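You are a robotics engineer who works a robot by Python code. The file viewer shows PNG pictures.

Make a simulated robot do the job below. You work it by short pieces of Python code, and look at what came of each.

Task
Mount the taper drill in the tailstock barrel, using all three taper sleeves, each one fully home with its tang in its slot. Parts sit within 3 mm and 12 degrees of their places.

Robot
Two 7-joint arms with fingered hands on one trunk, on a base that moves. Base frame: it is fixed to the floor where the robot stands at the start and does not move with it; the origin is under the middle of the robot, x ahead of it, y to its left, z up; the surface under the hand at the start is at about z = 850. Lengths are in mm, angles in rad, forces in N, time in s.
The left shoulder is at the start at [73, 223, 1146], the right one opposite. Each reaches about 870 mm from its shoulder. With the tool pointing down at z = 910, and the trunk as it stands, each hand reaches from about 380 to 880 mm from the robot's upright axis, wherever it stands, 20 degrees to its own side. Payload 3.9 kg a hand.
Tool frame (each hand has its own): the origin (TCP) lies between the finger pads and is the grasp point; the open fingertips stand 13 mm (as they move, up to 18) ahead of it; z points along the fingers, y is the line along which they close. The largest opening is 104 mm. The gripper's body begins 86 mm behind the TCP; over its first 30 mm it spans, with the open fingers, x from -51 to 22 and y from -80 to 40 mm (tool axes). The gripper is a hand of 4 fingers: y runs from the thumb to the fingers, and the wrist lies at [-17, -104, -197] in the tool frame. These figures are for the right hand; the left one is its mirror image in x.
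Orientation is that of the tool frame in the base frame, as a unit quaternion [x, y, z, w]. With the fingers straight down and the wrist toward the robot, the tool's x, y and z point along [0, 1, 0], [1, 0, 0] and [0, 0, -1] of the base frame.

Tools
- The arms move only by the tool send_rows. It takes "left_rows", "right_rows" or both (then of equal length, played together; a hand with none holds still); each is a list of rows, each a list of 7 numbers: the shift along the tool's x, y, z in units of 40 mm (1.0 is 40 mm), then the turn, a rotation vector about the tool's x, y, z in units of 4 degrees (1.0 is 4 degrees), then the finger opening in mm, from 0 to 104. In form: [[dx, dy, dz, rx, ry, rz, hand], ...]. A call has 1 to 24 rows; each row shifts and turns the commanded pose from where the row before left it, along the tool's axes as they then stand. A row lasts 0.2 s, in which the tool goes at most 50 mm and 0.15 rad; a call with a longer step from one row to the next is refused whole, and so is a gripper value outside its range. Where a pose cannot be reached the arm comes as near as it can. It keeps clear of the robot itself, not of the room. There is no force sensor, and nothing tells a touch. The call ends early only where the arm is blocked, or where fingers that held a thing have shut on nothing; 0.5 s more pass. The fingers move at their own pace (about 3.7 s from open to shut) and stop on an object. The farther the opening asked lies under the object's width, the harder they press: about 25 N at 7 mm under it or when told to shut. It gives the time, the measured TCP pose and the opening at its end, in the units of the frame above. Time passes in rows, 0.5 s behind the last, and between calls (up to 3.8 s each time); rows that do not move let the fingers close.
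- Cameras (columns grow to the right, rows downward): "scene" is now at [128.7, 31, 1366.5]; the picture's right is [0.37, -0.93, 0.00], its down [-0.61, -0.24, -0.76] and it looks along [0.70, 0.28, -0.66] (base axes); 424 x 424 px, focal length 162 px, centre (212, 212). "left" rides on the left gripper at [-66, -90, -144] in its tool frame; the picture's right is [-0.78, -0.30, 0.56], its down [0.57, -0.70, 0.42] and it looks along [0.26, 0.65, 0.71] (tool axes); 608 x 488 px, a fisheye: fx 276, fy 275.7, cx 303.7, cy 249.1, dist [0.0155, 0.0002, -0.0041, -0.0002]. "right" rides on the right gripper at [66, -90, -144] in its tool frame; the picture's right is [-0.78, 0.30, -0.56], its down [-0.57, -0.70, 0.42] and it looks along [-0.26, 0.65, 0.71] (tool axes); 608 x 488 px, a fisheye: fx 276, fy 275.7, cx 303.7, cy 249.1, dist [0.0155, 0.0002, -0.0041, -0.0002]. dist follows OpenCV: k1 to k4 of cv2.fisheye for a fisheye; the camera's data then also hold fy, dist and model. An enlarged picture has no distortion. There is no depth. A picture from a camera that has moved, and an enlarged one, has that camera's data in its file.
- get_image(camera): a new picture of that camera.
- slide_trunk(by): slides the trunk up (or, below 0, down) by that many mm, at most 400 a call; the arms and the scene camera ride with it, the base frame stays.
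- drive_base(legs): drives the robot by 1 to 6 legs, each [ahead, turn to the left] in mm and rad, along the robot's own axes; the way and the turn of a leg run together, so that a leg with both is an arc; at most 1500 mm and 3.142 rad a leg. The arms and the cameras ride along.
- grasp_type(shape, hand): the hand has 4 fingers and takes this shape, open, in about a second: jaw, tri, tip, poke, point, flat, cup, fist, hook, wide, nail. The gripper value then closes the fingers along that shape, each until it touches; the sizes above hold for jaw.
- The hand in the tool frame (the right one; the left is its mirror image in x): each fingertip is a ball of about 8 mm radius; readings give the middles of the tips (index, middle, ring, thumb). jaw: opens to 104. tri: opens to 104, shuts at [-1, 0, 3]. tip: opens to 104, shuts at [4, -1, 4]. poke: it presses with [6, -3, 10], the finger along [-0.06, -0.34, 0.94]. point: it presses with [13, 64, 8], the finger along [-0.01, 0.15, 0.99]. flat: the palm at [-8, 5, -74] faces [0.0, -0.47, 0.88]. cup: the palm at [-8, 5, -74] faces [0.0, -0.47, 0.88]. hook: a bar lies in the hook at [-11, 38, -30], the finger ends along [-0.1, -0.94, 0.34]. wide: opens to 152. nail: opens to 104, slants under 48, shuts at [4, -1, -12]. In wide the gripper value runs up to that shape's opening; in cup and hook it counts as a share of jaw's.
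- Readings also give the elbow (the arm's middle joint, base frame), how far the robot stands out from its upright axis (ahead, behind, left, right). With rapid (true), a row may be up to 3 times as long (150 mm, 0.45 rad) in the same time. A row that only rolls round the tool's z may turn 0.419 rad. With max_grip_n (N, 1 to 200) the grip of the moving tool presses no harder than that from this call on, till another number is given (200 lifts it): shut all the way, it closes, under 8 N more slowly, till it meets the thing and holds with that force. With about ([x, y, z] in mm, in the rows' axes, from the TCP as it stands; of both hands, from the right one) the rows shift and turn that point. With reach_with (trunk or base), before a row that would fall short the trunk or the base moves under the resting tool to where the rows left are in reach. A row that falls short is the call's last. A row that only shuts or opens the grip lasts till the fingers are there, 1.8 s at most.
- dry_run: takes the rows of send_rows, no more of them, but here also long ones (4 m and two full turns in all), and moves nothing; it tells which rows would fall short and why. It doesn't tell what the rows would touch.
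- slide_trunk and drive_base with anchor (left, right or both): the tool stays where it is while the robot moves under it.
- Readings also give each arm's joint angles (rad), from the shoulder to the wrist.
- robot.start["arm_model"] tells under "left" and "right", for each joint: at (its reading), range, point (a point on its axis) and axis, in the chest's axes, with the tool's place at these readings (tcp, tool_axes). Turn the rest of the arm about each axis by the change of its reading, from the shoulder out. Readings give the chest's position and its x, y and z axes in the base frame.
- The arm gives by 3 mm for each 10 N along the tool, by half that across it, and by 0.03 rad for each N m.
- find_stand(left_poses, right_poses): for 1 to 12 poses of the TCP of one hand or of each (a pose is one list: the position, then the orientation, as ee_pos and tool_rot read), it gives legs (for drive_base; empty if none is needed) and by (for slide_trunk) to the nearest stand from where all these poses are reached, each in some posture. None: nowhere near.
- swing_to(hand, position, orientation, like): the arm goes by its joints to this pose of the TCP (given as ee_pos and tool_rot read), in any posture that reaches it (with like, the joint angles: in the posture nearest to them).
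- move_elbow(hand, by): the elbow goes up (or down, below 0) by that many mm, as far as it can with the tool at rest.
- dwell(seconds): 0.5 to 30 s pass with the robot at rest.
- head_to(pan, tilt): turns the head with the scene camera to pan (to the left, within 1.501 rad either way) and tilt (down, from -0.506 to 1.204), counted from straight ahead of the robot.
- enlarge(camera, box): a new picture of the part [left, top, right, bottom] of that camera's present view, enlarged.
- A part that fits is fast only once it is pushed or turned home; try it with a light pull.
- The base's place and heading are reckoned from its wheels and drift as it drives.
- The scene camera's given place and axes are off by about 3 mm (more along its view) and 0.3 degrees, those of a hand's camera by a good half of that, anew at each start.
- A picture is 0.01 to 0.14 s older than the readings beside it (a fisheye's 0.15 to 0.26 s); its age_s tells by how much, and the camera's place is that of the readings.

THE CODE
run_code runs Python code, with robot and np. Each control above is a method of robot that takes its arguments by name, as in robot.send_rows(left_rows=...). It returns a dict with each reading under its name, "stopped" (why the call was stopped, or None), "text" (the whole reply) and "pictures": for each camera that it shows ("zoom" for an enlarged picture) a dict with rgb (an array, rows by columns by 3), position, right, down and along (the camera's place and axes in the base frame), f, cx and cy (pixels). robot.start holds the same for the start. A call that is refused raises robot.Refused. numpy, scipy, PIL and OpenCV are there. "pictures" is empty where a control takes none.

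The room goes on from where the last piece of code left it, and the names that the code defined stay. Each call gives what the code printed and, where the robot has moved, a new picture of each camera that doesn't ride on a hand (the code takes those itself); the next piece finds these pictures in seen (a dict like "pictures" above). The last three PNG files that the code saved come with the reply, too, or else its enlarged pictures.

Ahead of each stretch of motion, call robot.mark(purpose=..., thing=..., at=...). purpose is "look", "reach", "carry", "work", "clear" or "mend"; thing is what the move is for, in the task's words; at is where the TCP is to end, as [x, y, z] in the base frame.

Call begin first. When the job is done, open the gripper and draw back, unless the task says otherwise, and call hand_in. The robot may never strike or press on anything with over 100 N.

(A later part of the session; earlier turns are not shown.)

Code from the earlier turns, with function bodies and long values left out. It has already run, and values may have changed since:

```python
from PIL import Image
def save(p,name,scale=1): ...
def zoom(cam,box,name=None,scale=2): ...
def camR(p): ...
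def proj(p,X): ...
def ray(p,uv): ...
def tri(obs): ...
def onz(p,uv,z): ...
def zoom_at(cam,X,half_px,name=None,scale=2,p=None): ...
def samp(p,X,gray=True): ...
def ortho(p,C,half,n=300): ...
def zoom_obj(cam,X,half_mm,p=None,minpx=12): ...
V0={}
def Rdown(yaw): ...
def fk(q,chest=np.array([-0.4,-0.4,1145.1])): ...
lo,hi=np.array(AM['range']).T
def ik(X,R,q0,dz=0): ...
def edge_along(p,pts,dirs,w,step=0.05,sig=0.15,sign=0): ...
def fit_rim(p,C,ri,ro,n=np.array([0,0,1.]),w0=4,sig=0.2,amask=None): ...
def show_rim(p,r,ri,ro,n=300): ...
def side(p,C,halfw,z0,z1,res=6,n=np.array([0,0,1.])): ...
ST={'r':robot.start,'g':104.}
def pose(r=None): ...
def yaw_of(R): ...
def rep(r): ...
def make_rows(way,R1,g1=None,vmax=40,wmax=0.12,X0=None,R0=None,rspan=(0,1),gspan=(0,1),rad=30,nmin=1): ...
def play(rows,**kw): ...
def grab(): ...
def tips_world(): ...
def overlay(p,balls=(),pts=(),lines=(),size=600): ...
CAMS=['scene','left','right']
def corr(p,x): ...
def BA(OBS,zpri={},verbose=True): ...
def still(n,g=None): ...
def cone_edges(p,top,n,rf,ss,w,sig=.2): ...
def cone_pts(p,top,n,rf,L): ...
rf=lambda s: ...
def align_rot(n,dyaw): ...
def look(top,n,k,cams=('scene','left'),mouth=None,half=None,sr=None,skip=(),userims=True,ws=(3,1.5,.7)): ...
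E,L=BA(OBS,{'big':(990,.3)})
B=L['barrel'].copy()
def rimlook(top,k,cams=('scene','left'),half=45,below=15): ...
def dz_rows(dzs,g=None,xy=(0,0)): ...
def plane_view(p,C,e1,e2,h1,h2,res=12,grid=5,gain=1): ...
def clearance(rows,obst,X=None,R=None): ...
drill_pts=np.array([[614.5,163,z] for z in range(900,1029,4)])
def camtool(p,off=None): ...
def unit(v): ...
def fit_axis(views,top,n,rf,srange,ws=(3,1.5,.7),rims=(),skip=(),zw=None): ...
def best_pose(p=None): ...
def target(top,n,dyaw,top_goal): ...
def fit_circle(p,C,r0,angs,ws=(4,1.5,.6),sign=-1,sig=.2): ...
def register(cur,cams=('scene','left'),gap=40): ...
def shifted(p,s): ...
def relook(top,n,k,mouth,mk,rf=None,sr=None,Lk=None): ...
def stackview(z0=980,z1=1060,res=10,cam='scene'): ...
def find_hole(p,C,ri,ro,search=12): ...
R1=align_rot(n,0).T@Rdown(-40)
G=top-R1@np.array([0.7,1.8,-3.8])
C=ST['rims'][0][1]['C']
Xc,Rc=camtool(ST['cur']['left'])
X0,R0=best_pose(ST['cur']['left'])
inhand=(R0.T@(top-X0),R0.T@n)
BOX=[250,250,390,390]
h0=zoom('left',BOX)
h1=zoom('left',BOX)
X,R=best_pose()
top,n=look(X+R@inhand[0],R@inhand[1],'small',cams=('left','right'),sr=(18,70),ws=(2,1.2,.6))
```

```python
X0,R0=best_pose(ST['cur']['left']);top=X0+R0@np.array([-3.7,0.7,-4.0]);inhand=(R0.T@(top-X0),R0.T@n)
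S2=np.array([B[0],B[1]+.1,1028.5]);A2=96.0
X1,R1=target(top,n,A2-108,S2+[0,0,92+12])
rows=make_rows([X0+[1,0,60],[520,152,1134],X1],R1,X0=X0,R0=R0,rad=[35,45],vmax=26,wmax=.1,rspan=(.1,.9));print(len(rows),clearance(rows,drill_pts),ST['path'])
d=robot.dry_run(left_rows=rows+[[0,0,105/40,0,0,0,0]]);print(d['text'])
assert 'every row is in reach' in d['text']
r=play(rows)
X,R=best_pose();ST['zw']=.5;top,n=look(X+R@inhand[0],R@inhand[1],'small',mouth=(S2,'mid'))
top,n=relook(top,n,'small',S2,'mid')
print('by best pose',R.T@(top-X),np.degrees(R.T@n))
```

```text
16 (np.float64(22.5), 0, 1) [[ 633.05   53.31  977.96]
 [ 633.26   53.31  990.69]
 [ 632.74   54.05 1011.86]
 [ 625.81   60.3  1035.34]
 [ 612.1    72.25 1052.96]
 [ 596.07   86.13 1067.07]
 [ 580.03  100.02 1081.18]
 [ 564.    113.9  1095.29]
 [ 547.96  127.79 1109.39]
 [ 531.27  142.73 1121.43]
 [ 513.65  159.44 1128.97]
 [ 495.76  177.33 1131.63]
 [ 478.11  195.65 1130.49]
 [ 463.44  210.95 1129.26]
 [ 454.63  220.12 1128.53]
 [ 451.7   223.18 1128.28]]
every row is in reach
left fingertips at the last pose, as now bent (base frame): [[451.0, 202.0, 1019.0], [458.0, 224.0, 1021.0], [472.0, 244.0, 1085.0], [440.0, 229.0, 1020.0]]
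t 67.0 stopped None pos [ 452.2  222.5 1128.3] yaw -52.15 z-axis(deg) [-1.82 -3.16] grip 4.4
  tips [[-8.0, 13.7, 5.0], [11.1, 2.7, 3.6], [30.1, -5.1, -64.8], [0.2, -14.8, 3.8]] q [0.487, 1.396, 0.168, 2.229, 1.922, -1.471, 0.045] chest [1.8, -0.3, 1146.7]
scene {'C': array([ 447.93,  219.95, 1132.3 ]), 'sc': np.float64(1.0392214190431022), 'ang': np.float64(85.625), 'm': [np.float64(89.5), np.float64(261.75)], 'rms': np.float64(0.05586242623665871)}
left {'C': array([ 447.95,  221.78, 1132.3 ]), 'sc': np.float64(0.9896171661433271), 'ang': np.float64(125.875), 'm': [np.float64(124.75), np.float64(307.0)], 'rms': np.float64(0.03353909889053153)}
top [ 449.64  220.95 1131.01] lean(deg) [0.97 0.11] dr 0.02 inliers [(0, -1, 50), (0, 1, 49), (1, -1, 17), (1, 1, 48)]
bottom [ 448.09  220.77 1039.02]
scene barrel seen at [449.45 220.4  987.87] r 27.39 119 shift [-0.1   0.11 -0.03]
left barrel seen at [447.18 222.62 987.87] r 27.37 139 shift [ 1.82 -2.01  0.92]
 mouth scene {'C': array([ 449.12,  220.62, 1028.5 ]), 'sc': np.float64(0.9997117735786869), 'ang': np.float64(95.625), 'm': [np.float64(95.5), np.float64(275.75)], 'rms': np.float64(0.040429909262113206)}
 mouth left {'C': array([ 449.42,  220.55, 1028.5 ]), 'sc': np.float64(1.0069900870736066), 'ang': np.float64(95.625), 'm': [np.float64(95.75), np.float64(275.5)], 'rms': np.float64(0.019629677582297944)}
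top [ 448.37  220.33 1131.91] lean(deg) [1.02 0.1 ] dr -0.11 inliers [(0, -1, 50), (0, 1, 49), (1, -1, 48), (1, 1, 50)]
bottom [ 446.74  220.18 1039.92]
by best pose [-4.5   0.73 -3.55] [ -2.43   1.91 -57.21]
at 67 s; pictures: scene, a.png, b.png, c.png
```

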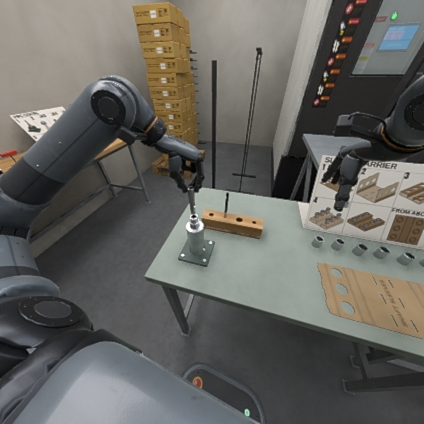

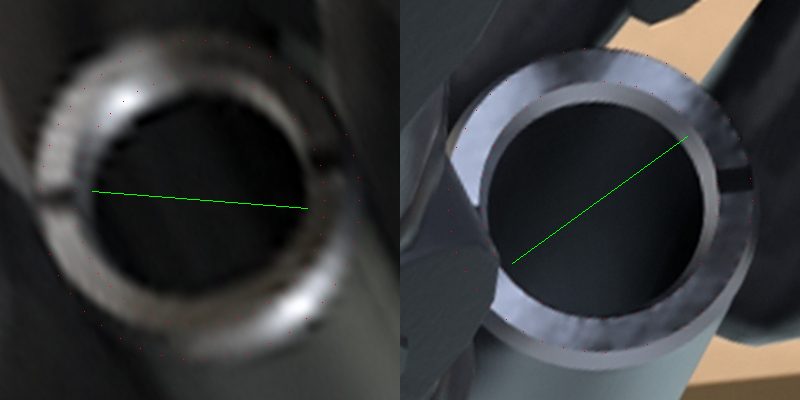

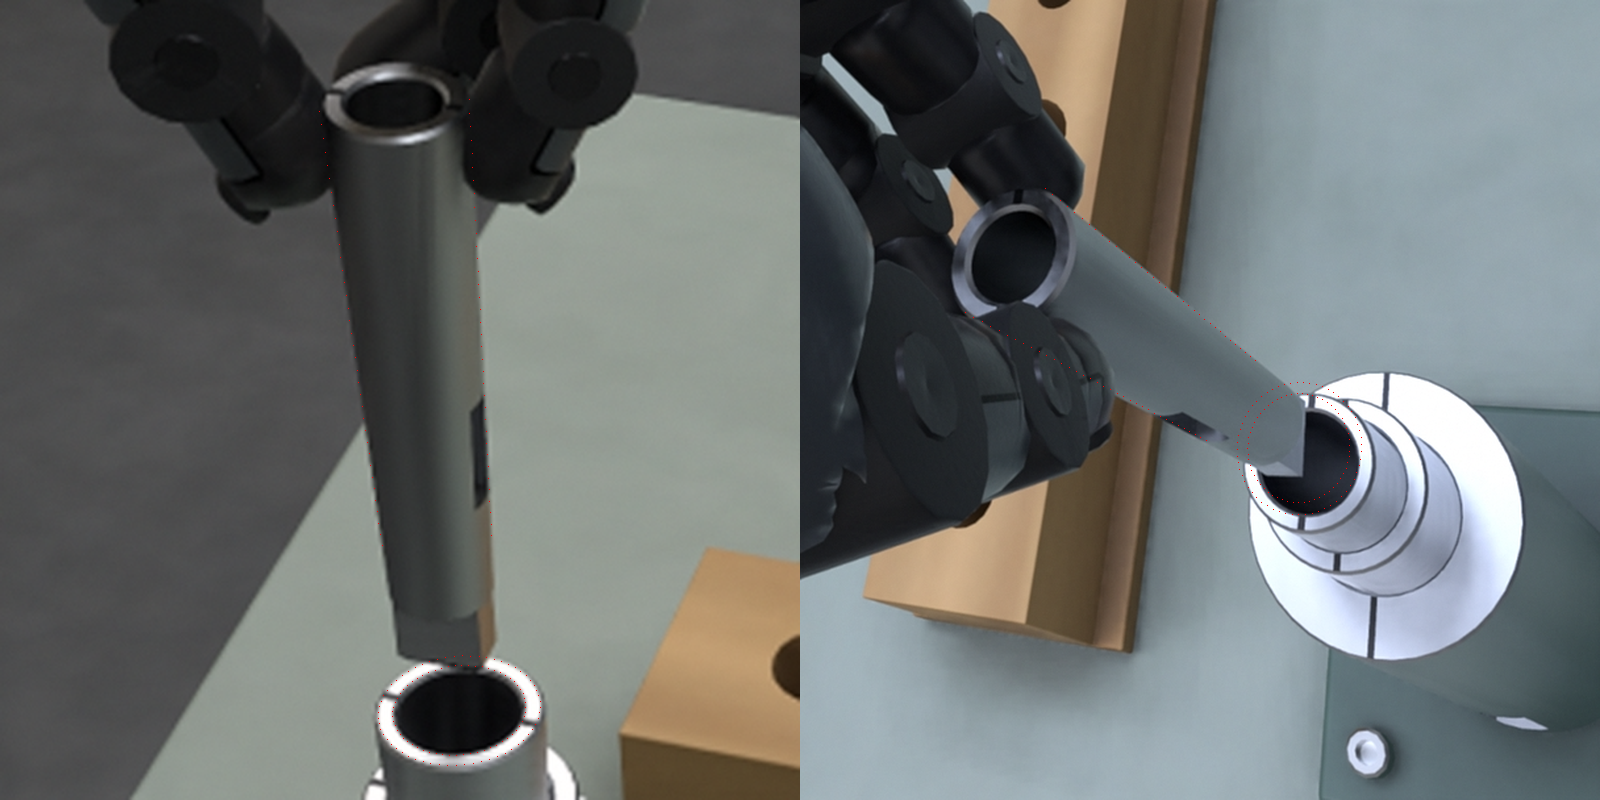

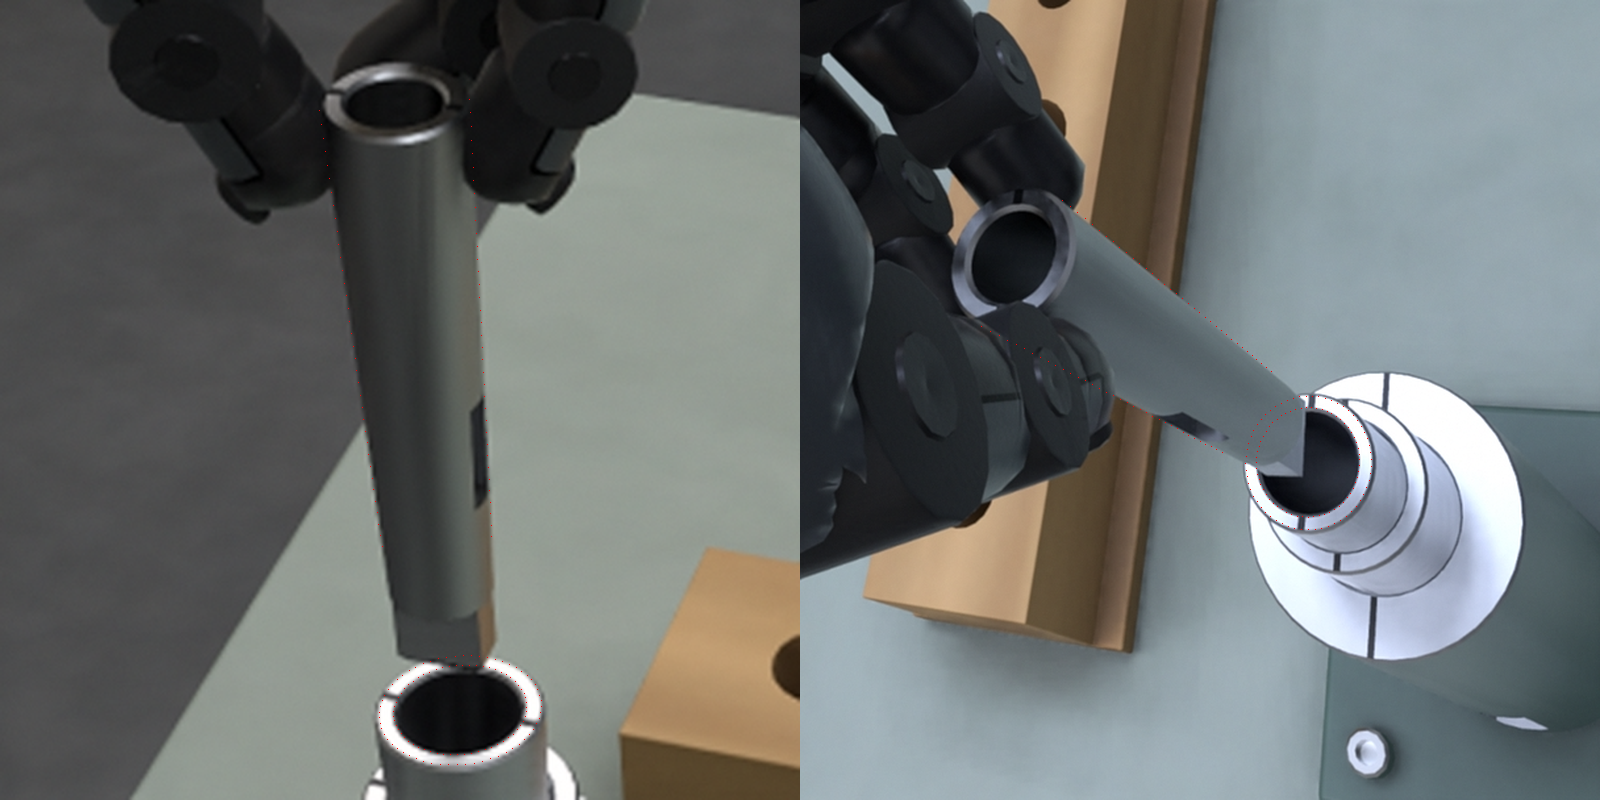

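```python
sh=register(ST['cur']);vs=[shifted(v,sh[c]) for v,c in zip(ST['vs'],('scene','left'))]
ks,kl=424/800,608/800
c1=tri([(vs[0],(398*ks,655*ks)),(vs[1],(503*kl,477*kl))]);c2=tri([(vs[0],(483*ks,668*ks)),(vs[1],(504.5*kl,403*kl))])
print(c1,c2);dd=c1[0]-c2[0];print(np.linalg.norm(dd),np.degrees(np.arctan2(dd[1],dd[0])),(c1[0]+c2[0])/2+3.15*np.array([.99,.14,0]))
for zz in(1039,1040,1041):
    p1,p2=onz(vs[1],(503*kl,477*kl),zz),onz(vs[1],(504.5*kl,403*kl),zz);q1,q2=onz(vs[0],(398*ks,655*ks),zz),onz(vs[0],(483*ks,668*ks),zz)
    print(zz,(p1+p2)/2+3.15*np.array([.99,.14,0]),np.degrees(np.arctan2(*(p1-p2)[1::-1])),(q1+q2)/2+3.15*np.array([.99,.14,0]),np.degrees(np.arctan2(*(q1-q2)[1::-1])))
```

```text
scene barrel seen at [449.45 220.4  987.87] r 27.39 120 shift [-0.1   0.11 -0.03]
left barrel seen at [447.19 222.6  987.87] r 27.39 138 shift [ 1.81 -1.99  0.91]
(array([ 443.36,  225.85, 1042.67]), array([0.44, 0.44])) (array([ 445.56,  213.59, 1042.39]), array([0.48, 0.48]))
12.456484538091619 100.1517966309876 [ 447.58  220.16 1042.53]
1039 [ 449.46  219.24 1039.  ] 99.8573553042051 [ 450.49  222.33 1039.  ] 98.52674700709765
1040 [ 449.04  219.42 1040.  ] 99.85735530420527 [ 449.52  221.76 1040.  ] 98.52674700709784
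1041 [ 448.63  219.6  1041.  ] 99.85735530420514 [ 448.55  221.18 1041.  ] 98.52674700709781
at 67 s; pictures: 359_zoom.png, 360_zoom.png
```

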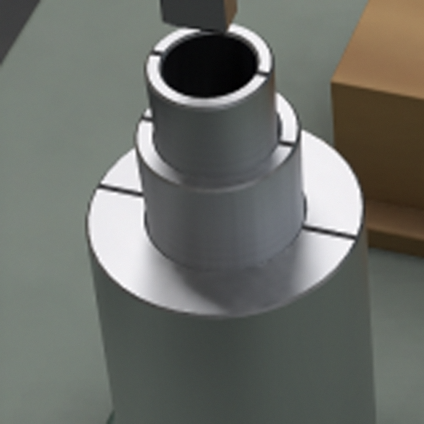

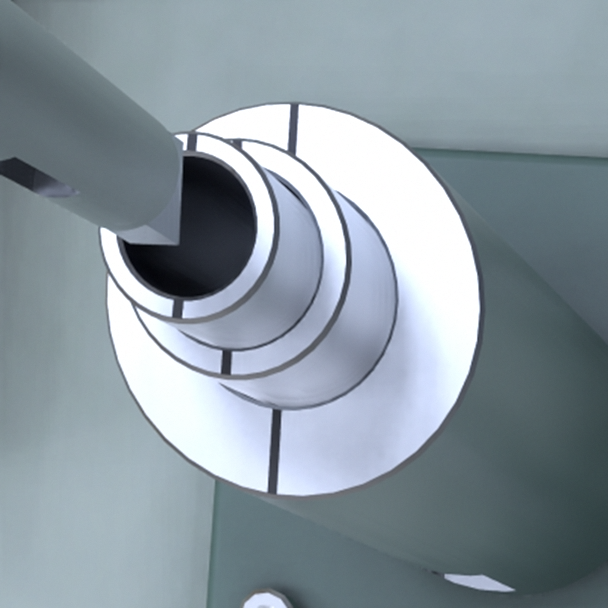

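```python
top=np.array([448.5,220.3,1132.3]);n=unit([1.05/92,.1/92,1])
X0,R0=best_pose(ST['cur']['left'])
Xa,R1=target(top,n,95.6-99.1,[449.3,220.6,1126]);Xb=Xa+[0,0,1045-1126]
robot.mark(purpose='carry',thing='small taper sleeve',at=Xb.tolist())
rows=make_rows([Xa],R1,X0=X0,R0=R0,vmax=4,wmax=.04)+make_rows([Xb],R1,X0=Xa,R0=R1,vmax=10);print(len(rows),X0,Xa,Xb)
r=play(rows)
rimlook([B[0],B[1],1045.5],'small',below=10)
```

```text
14 [ 451.36  223.47 1128.08] [ 452.4   223.59 1121.82] [ 452.4   223.59 1040.82]
t 69.9 stopped None pos [ 453.   224.4 1041.1] yaw -55.63 z-axis(deg) [-1.44 -2.72] grip 4.4
  tips [[-8.0, 13.7, 5.0], [11.1, 2.7, 3.6], [30.1, -5.1, -64.8], [0.2, -14.8, 3.8]] q [0.257, 1.309, 0.145, 2.311, 1.77, -1.363, -0.091] chest [1.6, -0.3, 1146.7]
scene C [ 450.73  220.63 1045.5 ] sc 0.987 ang 94.5 | on barrel axis [ 449.61  219.98 1046.61]
left C [ 450.37  219.99 1045.5 ] sc 0.998 ang 119.8 | on barrel axis [ 449.32  220.48 1046.98]
tri (array([ 449.93,  220.2 , 1046.22]), array([0.06, 0.06]))
at 70 s; pictures: scene, a.png, b.png
```

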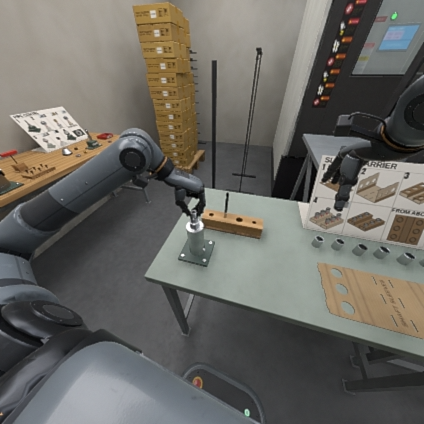

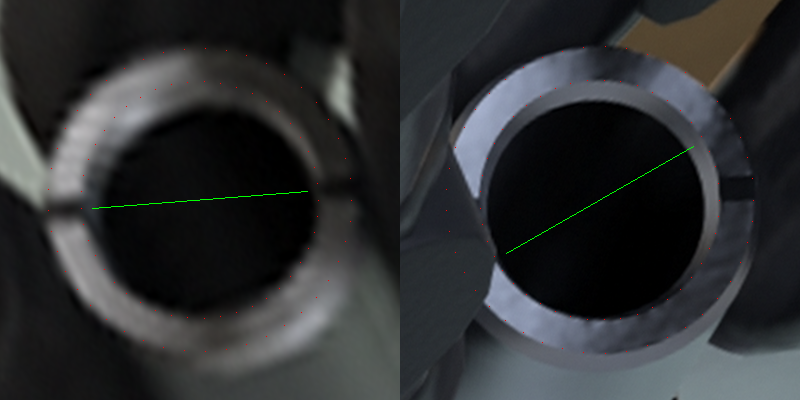

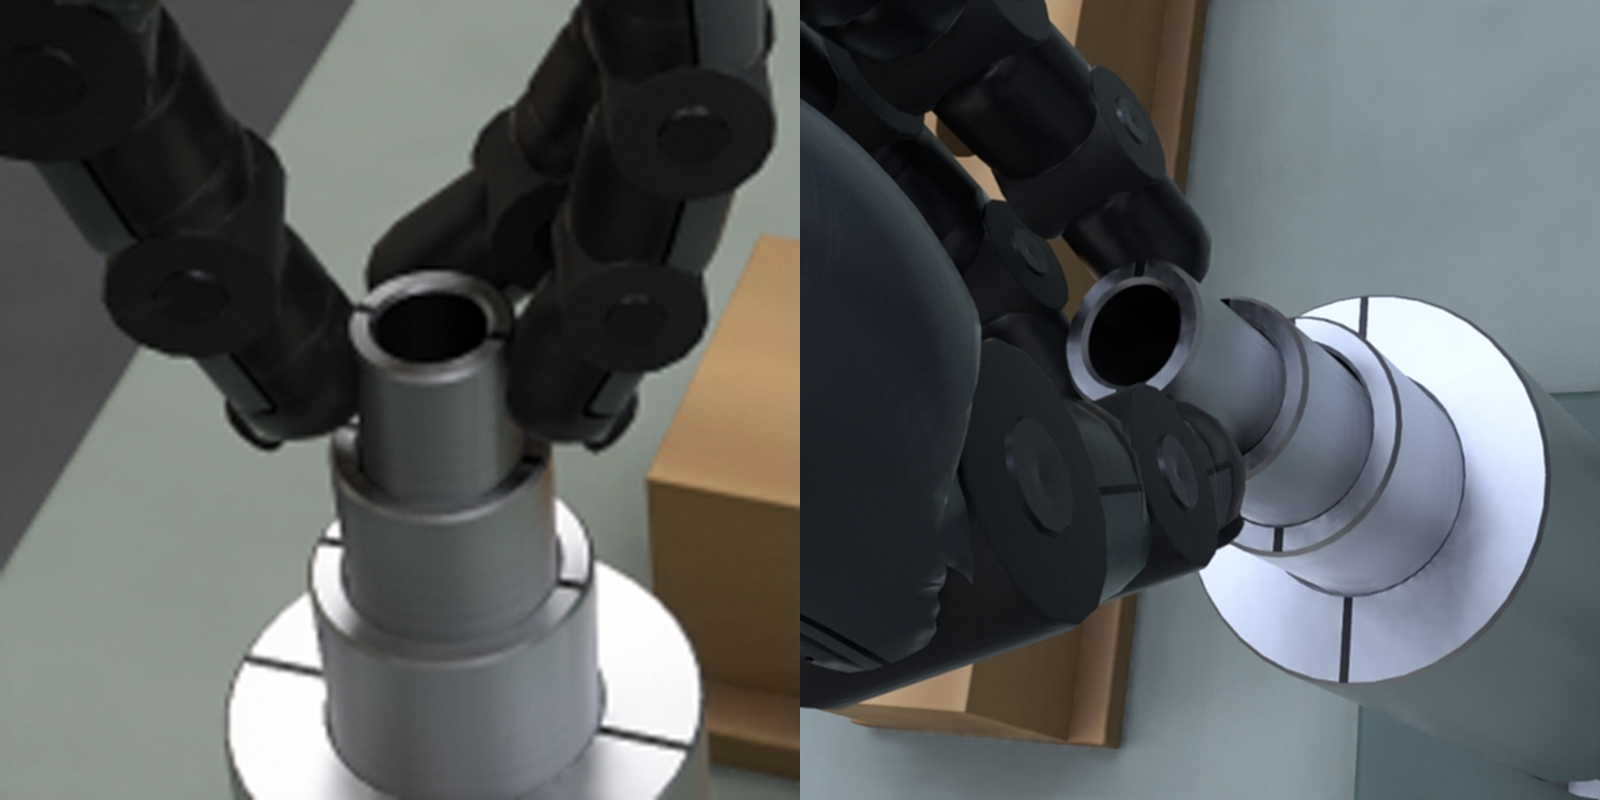

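```python
pv=corr(zoom_obj('scene',[450,222,1085],65),E['scene']);X,R=best_pose()
ghost=cone_pts(pv,X+R@np.array([-3,.4,-64]),-R[:,2],lambda s:6+0*s,70)
Image.fromarray(overlay(pv,pts=ghost,size=800)).save('c.png')
robot.mark(purpose='work',thing='small taper sleeve',at=[452.5,223.8,1038.5])
r=play(dz_rows([-2,-2])+still(1,32))
rimlook([B[0],B[1],1045.5],'small',below=10)
cur=ST['cur']
dv=[corr(zoom_obj(c,[615,163,962],75,cur[c]),E[c]) for c in('scene','right')]+[corr(V0['drill',c],E[c]) for c in CAMS]
dtop,dn=fit_axis(dv[1:],[614.5,163,1027],unit([0,-.015,1]),lambda s:6+0*s,(62,92),zw=10)
tipobs=[]
for v,c,uv in zip(dv[2:],CAMS,[(160,35),(419-280,41),(689-560,62)]):
    p0=V0['drill',c];C=np.array([615,163,962.]);rr=unit(np.cross(C-p0['position'],[0,0,1]));Xp=C+rr*(uv[0]/7-20)+[0,0,1035-uv[1]/7-962]
    tipobs.append((v,proj(p0,Xp)[0]))
print(tri(tipobs),'plain part centre',dtop-77*dn)
```

```text
t 71.8 stopped None pos [ 453.8  222.6 1036.9] yaw -55.64 z-axis(deg) [-1.36 -2.58] grip 33.2
  tips [[-8.7, 24.0, 4.1], [12.0, 24.4, 4.2], [30.6, -7.3, -54.6], [0.0, -24.2, 2.3]] q [0.239, 1.304, 0.147, 2.318, 1.759, -1.358, -0.096] chest [1.5, -0.3, 1146.7]
scene C [ 449.19  220.61 1045.5 ] sc 0.995 ang 94.6 | on barrel axis [ 449.23  220.64 1045.46]
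left C [ 450.24  222.5  1045.5 ] sc 1.000 ang 94.9 | on barrel axis [ 450.27  222.48 1045.46]
tri (array([ 451.54,  221.86, 1043.41]), array([0.19, 0.19]))
top [ 615.17  163.84 1027.  ] lean(deg) [-0.41 -1.4 ] dr 0.01 inliers [(0, -1, 0), (0, 1, 0), (1, -1, 50), (1, 1, 50), (2, -1, 50), (2, 1, 50), (3, -1, 50), (3, 1, 50)]
(array([ 614.56,  163.85, 1028.23]), array([0.51, 0.36, 0.28])) plain part centre [615.73 165.73 950.03]
at 72 s; pictures: scene, c.png, a.png, b.png
```

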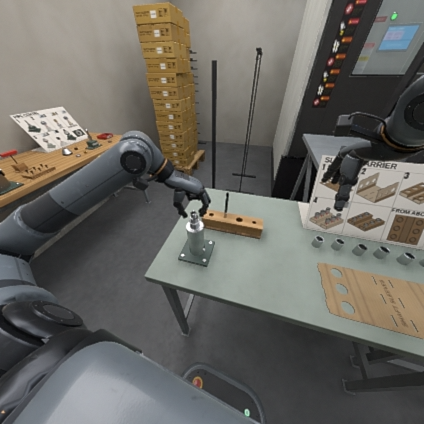

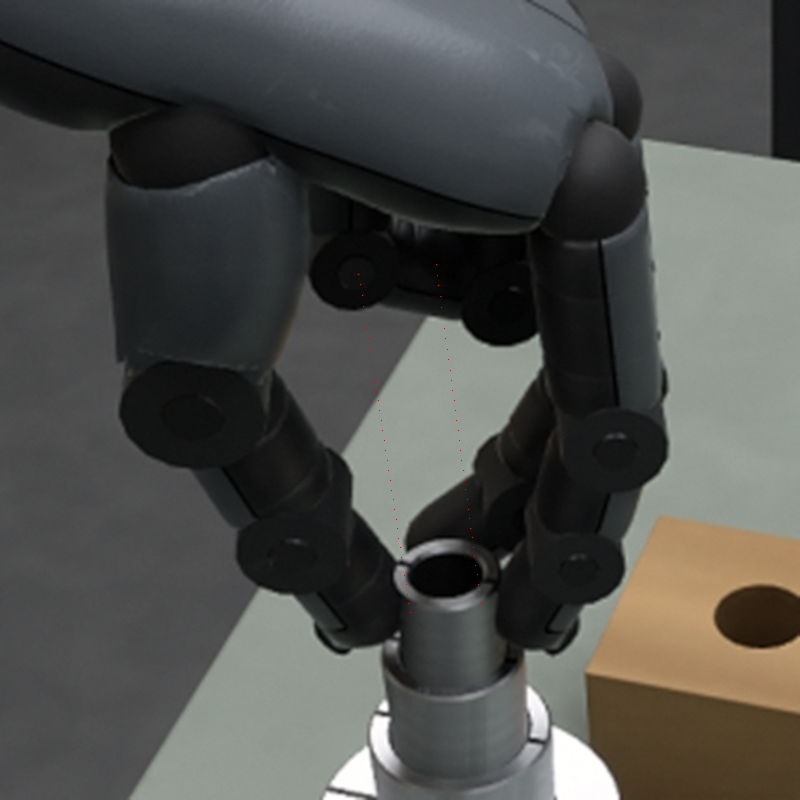

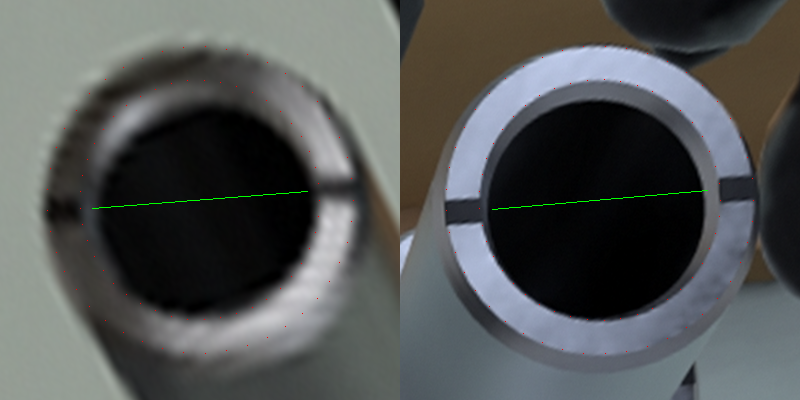

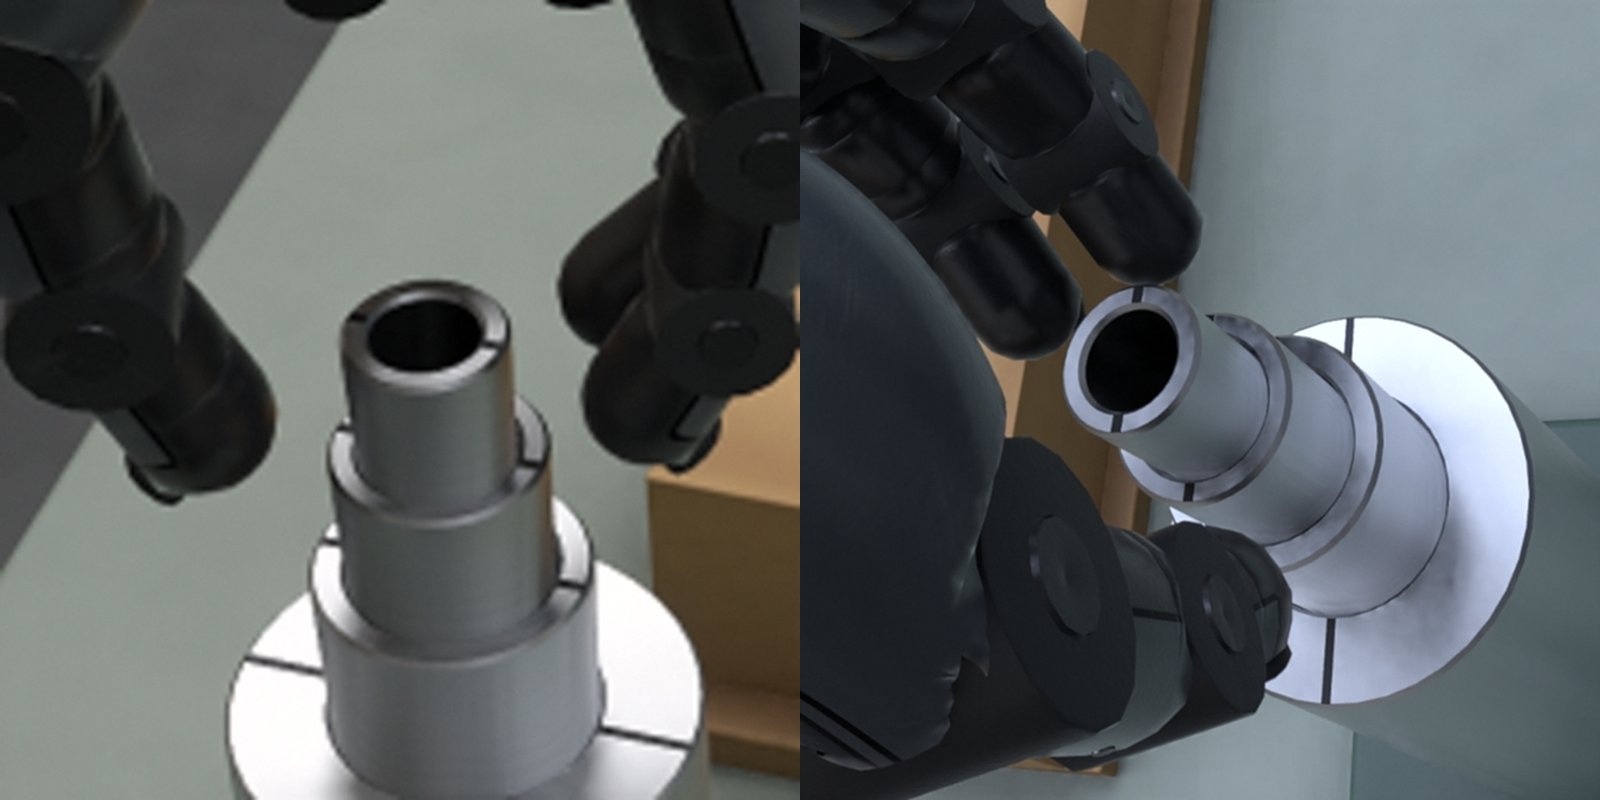

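```python
qn=np.array(ST['r']['left_joint angles'])
for X in ([450,221,1088],[450,221,1165]):
    out=[]
    for yaw in (-150,-130,-110,-90,-60,-30,0,20,40):
        q,e=ik(np.array(X,float),Rdown(yaw),qn);m=np.minimum(q-lo,hi-q);out.append(f"{yaw}:e{e:.0f} m{m.min():.2f}(j{m.argmin()+1})")
    print(X,*out)
dtop=np.array([614.9,163.85,1028.2]);dn=unit([-.009,-.0245,1])
stack_pts=np.array([[B[0],B[1],z] for z in range(990,1047,4)])
X0,R0=best_pose();R1=align_rot(dn,0).T@Rdown(-22);G=dtop-R1@np.array([-2.8,0.4,-62])
rows=make_rows([X0+[0,0,42],G+dn*115,G],R1,36,X0=X0,R0=R0,rad=[20,36],rspan=(.1,.62),gspan=(0,.4),wmax=.12,vmax=26)
print(len(rows),G,ST['path'])
print(clearance(still(1),stack_pts,G,R1))
d=robot.dry_run(left_rows=rows);print(d['text'])
```

```text
[450, 221, 1088] -150:e0 m0.11(j6) -130:e0 m0.20(j6) -110:e0 m0.31(j6) -90:e0 m0.44(j6) -60:e0 m0.25(j4) -30:e0 m0.11(j4) 0:e0 m0.02(j4) 20:e0 m0.03(j4) 40:e0 m0.08(j4)
[450, 221, 1165] -150:e0 m0.02(j6) -130:e0 m0.11(j6) -110:e0 m0.22(j6) -90:e0 m0.34(j6) -60:e0 m0.37(j4) -30:e0 m0.21(j4) 0:e0 m0.09(j4) 20:e0 m0.16(j4) 40:e0 m0.22(j4)
15 [616.14 168.11 966.29] [[ 453.63  223.96 1040.76]
 [ 453.63  223.96 1053.58]
 [ 458.44  222.21 1073.66]
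 [ 481.34  213.89 1078.96]
 [ 505.43  205.14 1079.38]
 [ 529.52  196.39 1079.79]
 [ 553.6   187.64 1080.2 ]
 [ 577.69  178.89 1080.61]
 [ 601.2   170.48 1076.38]
 [ 614.44  166.24 1055.92]
 [ 615.56  166.54 1030.35]
 [ 615.79  167.17 1004.73]
 [ 615.98  167.7   983.38]
 [ 616.1   168.01  970.56]
 [ 616.14  168.11  966.29]]
(np.float64(45.7), 0, 2)
every row is in reach
left fingertips at the last pose, as now bent (base frame): [[634.0, 150.0, 963.0], [642.0, 168.0, 963.0], [620.0, 196.0, 1022.0], [592.0, 177.0, 964.0]]
at 72 s; pictures: scene
```

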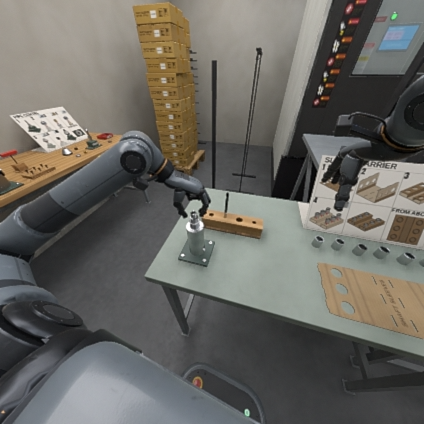

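```python
rows=make_rows([X0+[0,0,44],G+dn*120,G],R1,36,X0=X0,R0=R0,rad=[20,34],rspan=(.1,.62),gspan=(0,.4),wmax=.12,vmax=24)
robot.mark(purpose='reach',thing='taper drill',at=G.tolist())
r=play(rows)
def drill_inhand(pz,guess,gn,srange=(8,34)):
    # line of the drill as the hand camera sees it, in tool axes
    Xc,Rc=camtool(pz);v=corr(pz,E['left']);rf=lambda s:6+0*s;T=Xc+Rc@guess;N=Rc@gn
    for w in(3,1.2):
        e=cone_edges(v,T,N,rf,np.linspace(*srange,30),w);t=unit(np.cross(T-v['position'],N))
        offs=[np.median((Ee-T)@t) for Ee,ss,sg in e];T=T+t*np.mean(offs)
    print('side dir (tool)',Rc.T@t,'edges',np.round(offs,2),'point',Rc.T@(T-Xc));return Rc.T@(T-Xc)
cur=grab();X,R=best_pose(cur['left']);print(X,camtool(cur['left'])[0]);q=R.T@(dtop-62*dn-X);print('by best pose',q)
zl=zoom_obj('left',X-[0,0,15],45,cur['left']);drill_inhand(zl,q,R.T@dn)
vs=[corr(zoom_obj(c,X+[0,0,0],70,cur[c]),E[c]) for c in CAMS];T=tips_world()
Image.fromarray(np.hstack([overlay(v,T[[0,1,3]],pts=cone_pts(v,dtop,dn,lambda s:6+0*s,110)) for v in vs])).save('a.png')
```

```text
t 75.5 stopped None pos [616.4 166.1 967.3] yaw -22.27 z-axis(deg) [0.6  0.96] grip 35.5
  tips [[-8.9, 25.2, 4.0], [11.3, 25.4, 4.1], [30.6, -7.3, -54.6], [-0.1, -25.7, 2.2]] q [0.824, 1.07, -0.705, 1.988, 1.002, -1.237, 0.592] chest [-0.2, -0.2, 1145.6]
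[616.03 166.4  967.23] [615.66 166.71 967.16]
by best pose [-1.2  -0.14  0.98]
side dir (tool) [-0.82  0.57  0.01] edges [-6.06  6.06] point [-1.81  0.29  0.99]
at 76 s; pictures: scene, a.png
```

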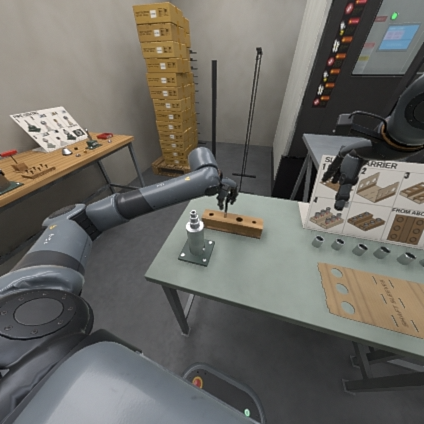

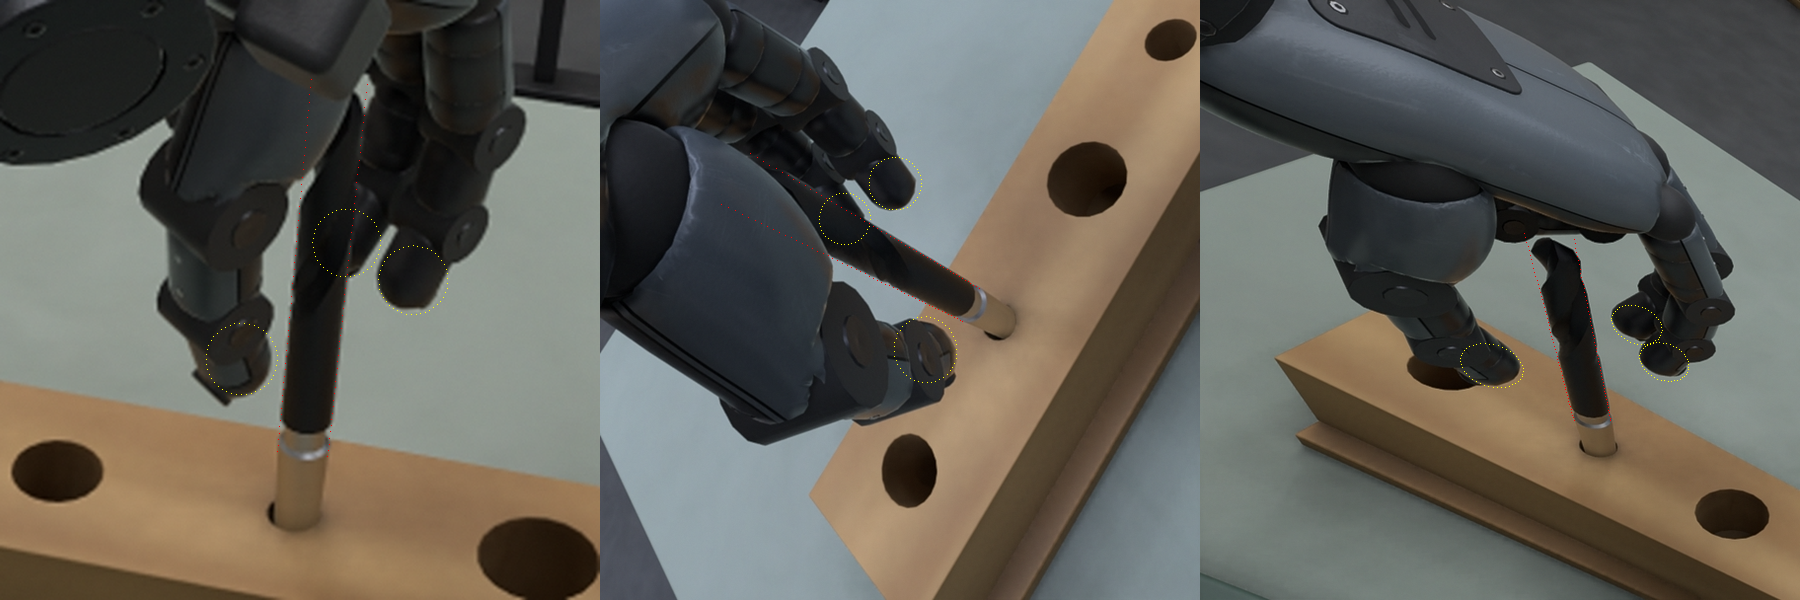

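```python
r=play([[1.2/40,0,3.3/40,0,0,0,28.]]+still(2,0),max_grip_n=7.8)
cur=grab();X,R=best_pose(cur['left']);q=R.T@(dtop-64*dn-X);print(X,'by best pose',q)
zl=zoom_obj('left',X-[0,0,15],45,cur['left']);drill_inhand(zl,q,R.T@dn,(14,32))
vs=[corr(zoom_obj(c,X+[0,0,0],60,cur[c]),E[c]) for c in CAMS];T=tips_world()
Image.fromarray(np.hstack([overlay(v,T[[0,1,3]],pts=cone_pts(v,dtop,dn,lambda s:6+0*s,110)) for v in vs])).save('a.png')
```

```text
t 78.2 stopped None pos [615.  168.4 964.6] yaw -22.18 z-axis(deg) [0.6  0.96] grip 1.6
  tips [[-8.6, 11.1, 5.2], [10.6, 1.5, 2.0], [29.2, -6.8, -60.6], [1.3, -10.4, 2.9]] q [0.817, 1.072, -0.705, 1.99, 0.998, -1.23, 0.59] chest [-0.2, -0.3, 1145.6]
[615.33 168.49 964.6 ] by best pose [-2.8   1.3   0.32]
side dir (tool) [-0.83  0.56  0.01] edges [-6.11  6.01] point [-2.54  1.12  0.32]
at 78 s; pictures: scene, a.png
```

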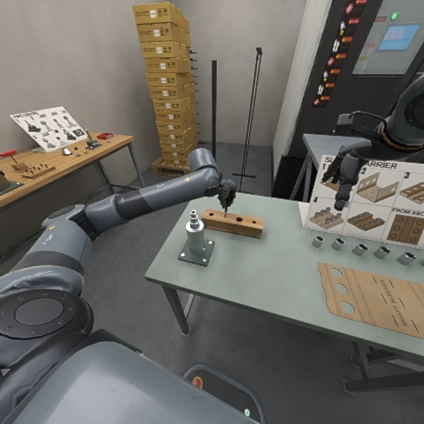

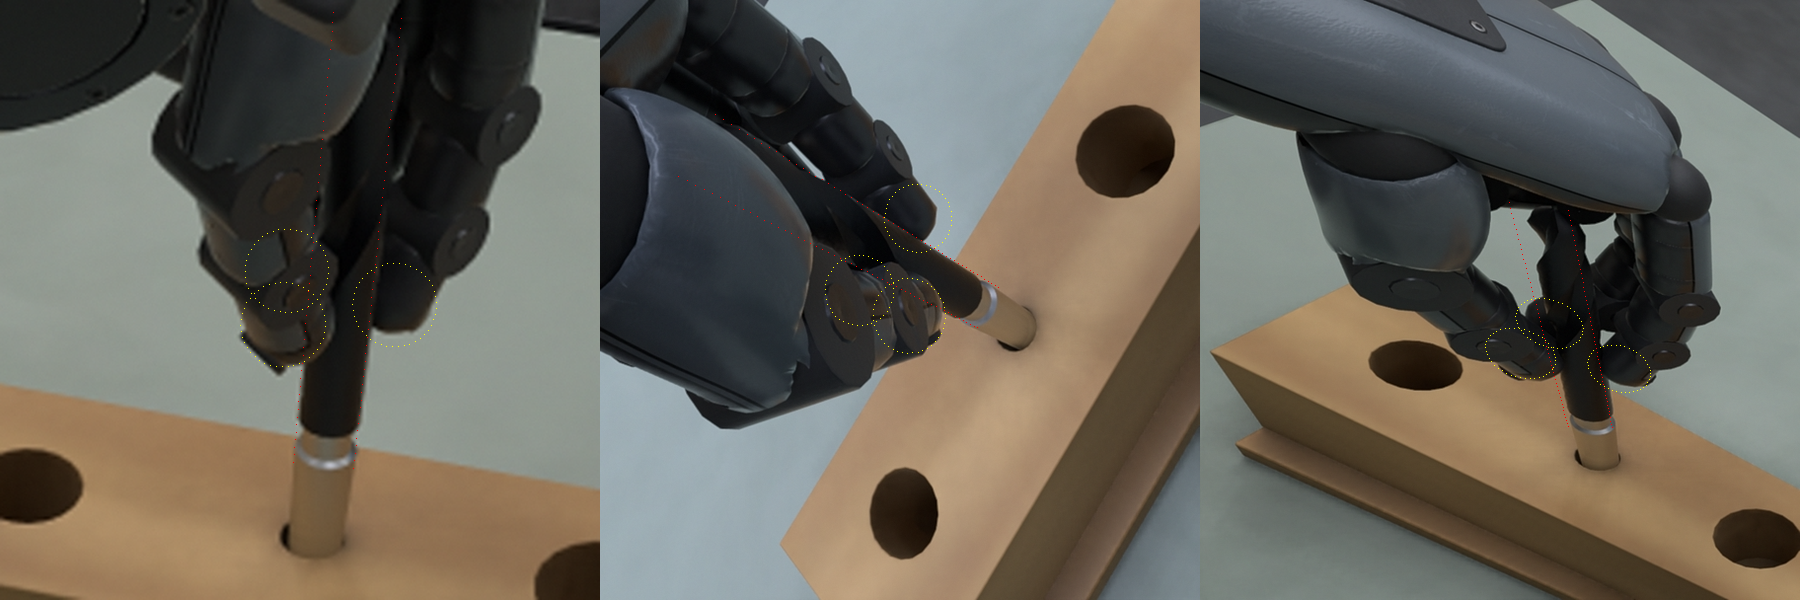

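```python
X0,R0=best_pose(cur['left']);h0=zoom('left',BOX)
robot.mark(purpose='carry',thing='taper drill',at=[452,222,1090])
r=play(make_rows([X0+unit([0,-.025,1])*41],R0,X0=X0,R0=R0,vmax=11))
h1=zoom('left',BOX);Image.fromarray(np.hstack([h0['rgb'],h1['rgb']])).save('a.png')
cur=grab();tv=[corr(zoom_obj(c,[616,167,908],18,cur[c],minpx=8),E[c]) for c in CAMS]
Image.fromarray(np.hstack([overlay(v) for v in tv])).save('b.png')
```

```text
t 79.9 stopped None pos [ 616.6  166.9 1004.2] yaw -22.18 z-axis(deg) [0.6  0.96] grip 1.6
  tips [[-7.9, 12.5, 3.7], [10.6, 1.5, 2.0], [30.3, -5.5, -64.1], [1.3, -10.4, 2.9]] q [0.885, 1.079, -0.665, 1.988, 1.068, -1.304, 0.583] chest [-0.0, -0.2, 1145.5]
at 80 s; pictures: scene, a.png, b.png
```

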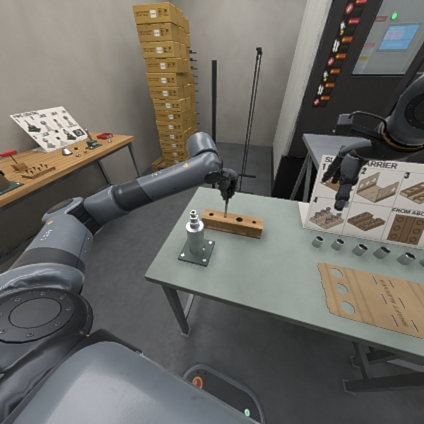

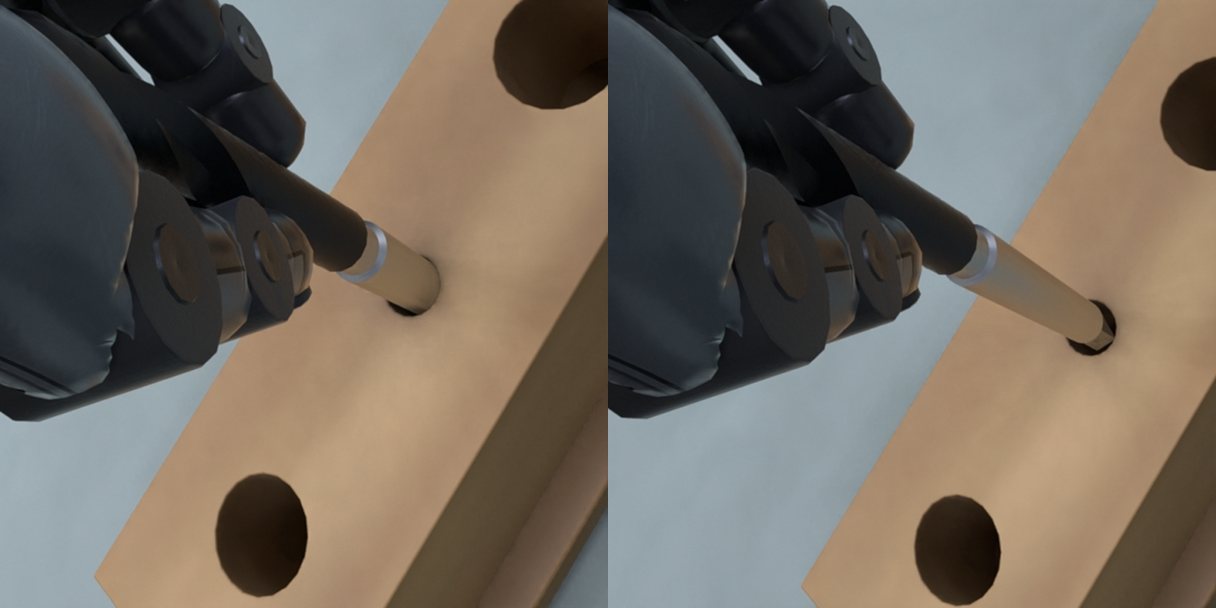

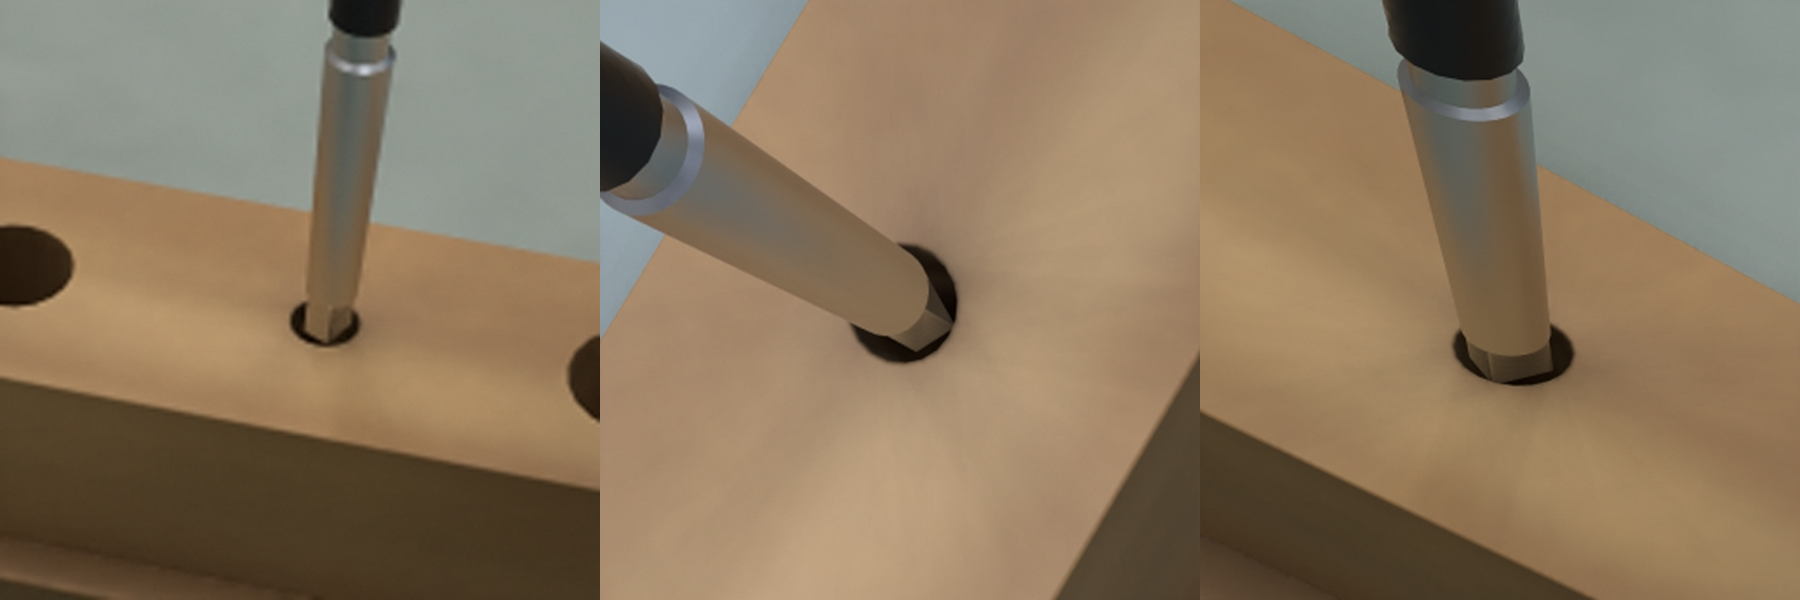

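```python
k=608/600
cL=[(316,351),(353,325),(329,281)];cR=[(270,365),(293,383),(352,372)]
print(tri([(tv[1],np.array(cL[1])*k),(tv[2],np.array(cR[1])*k),(tv[0],np.array([329,342])*424/600)]))
for v,cs in((tv[1],cL),(tv[2],cR)):
    Q=[onz(v,np.array(c)*k,900) for c in cs]
    for i in(0,1):dd=Q[i+1]-Q[i];print(Q[i],Q[i+1],'len %.1f dir %.1f'%(np.linalg.norm(dd),np.degrees(np.arctan2(dd[1],dd[0]))%180))
Image.fromarray(np.clip(1.5*np.hstack([ortho(v,[616,167,900],10,500) for v in tv]),0,255).astype(np.uint8)).save('a.png')
# shank: gauge line (r 6.03) lies 62 mm above the tang's end
rfd=lambda s:6.03-.025*s
X,R=best_pose(cur['left'])
vs=[corr(zoom_obj(c,[616,166,940],45,cur[c]),E[c]) for c in CAMS]
gt,gn=fit_axis(vs,[615.8,165.5,961],unit([0,-.025,1]),rfd,(3,45),zw=10)
print('bottom',gt-62*gn,'in hand',R.T@(gt-X),np.degrees(R.T@gn),'at pinch',R.T@(gt+gn*40-X))
```

```text
(array([611.05, 165.55, 899.42]), array([0.63, 1.04, 0.62]))
[612.58 171.03 900.  ] [611.02 166.09 900.  ] len 5.2 dir 72.5
[611.02 166.09 900.  ] [616.22 164.16 900.  ] len 5.5 dir 159.6
[610.51 168.07 900.  ] [609.98 164.29 900.  ] len 3.8 dir 81.9
[609.98 164.29 900.  ] [616.2  161.38 900.  ] len 6.9 dir 154.9
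top [617.19 165.37 961.  ] lean(deg) [ 1.09 -1.95] dr 0.12 inliers [(0, -1, 44), (0, 1, 50), (1, -1, 50), (1, 1, 50), (2, -1, 50), (2, 1, 50)]
bottom [616.01 167.49 899.05] in hand [-1.6   1.26 43.48] [ -0.23   1.87 -57.26] at pinch [-1.76  2.57  3.51]
at 80 s; pictures: a.png
```

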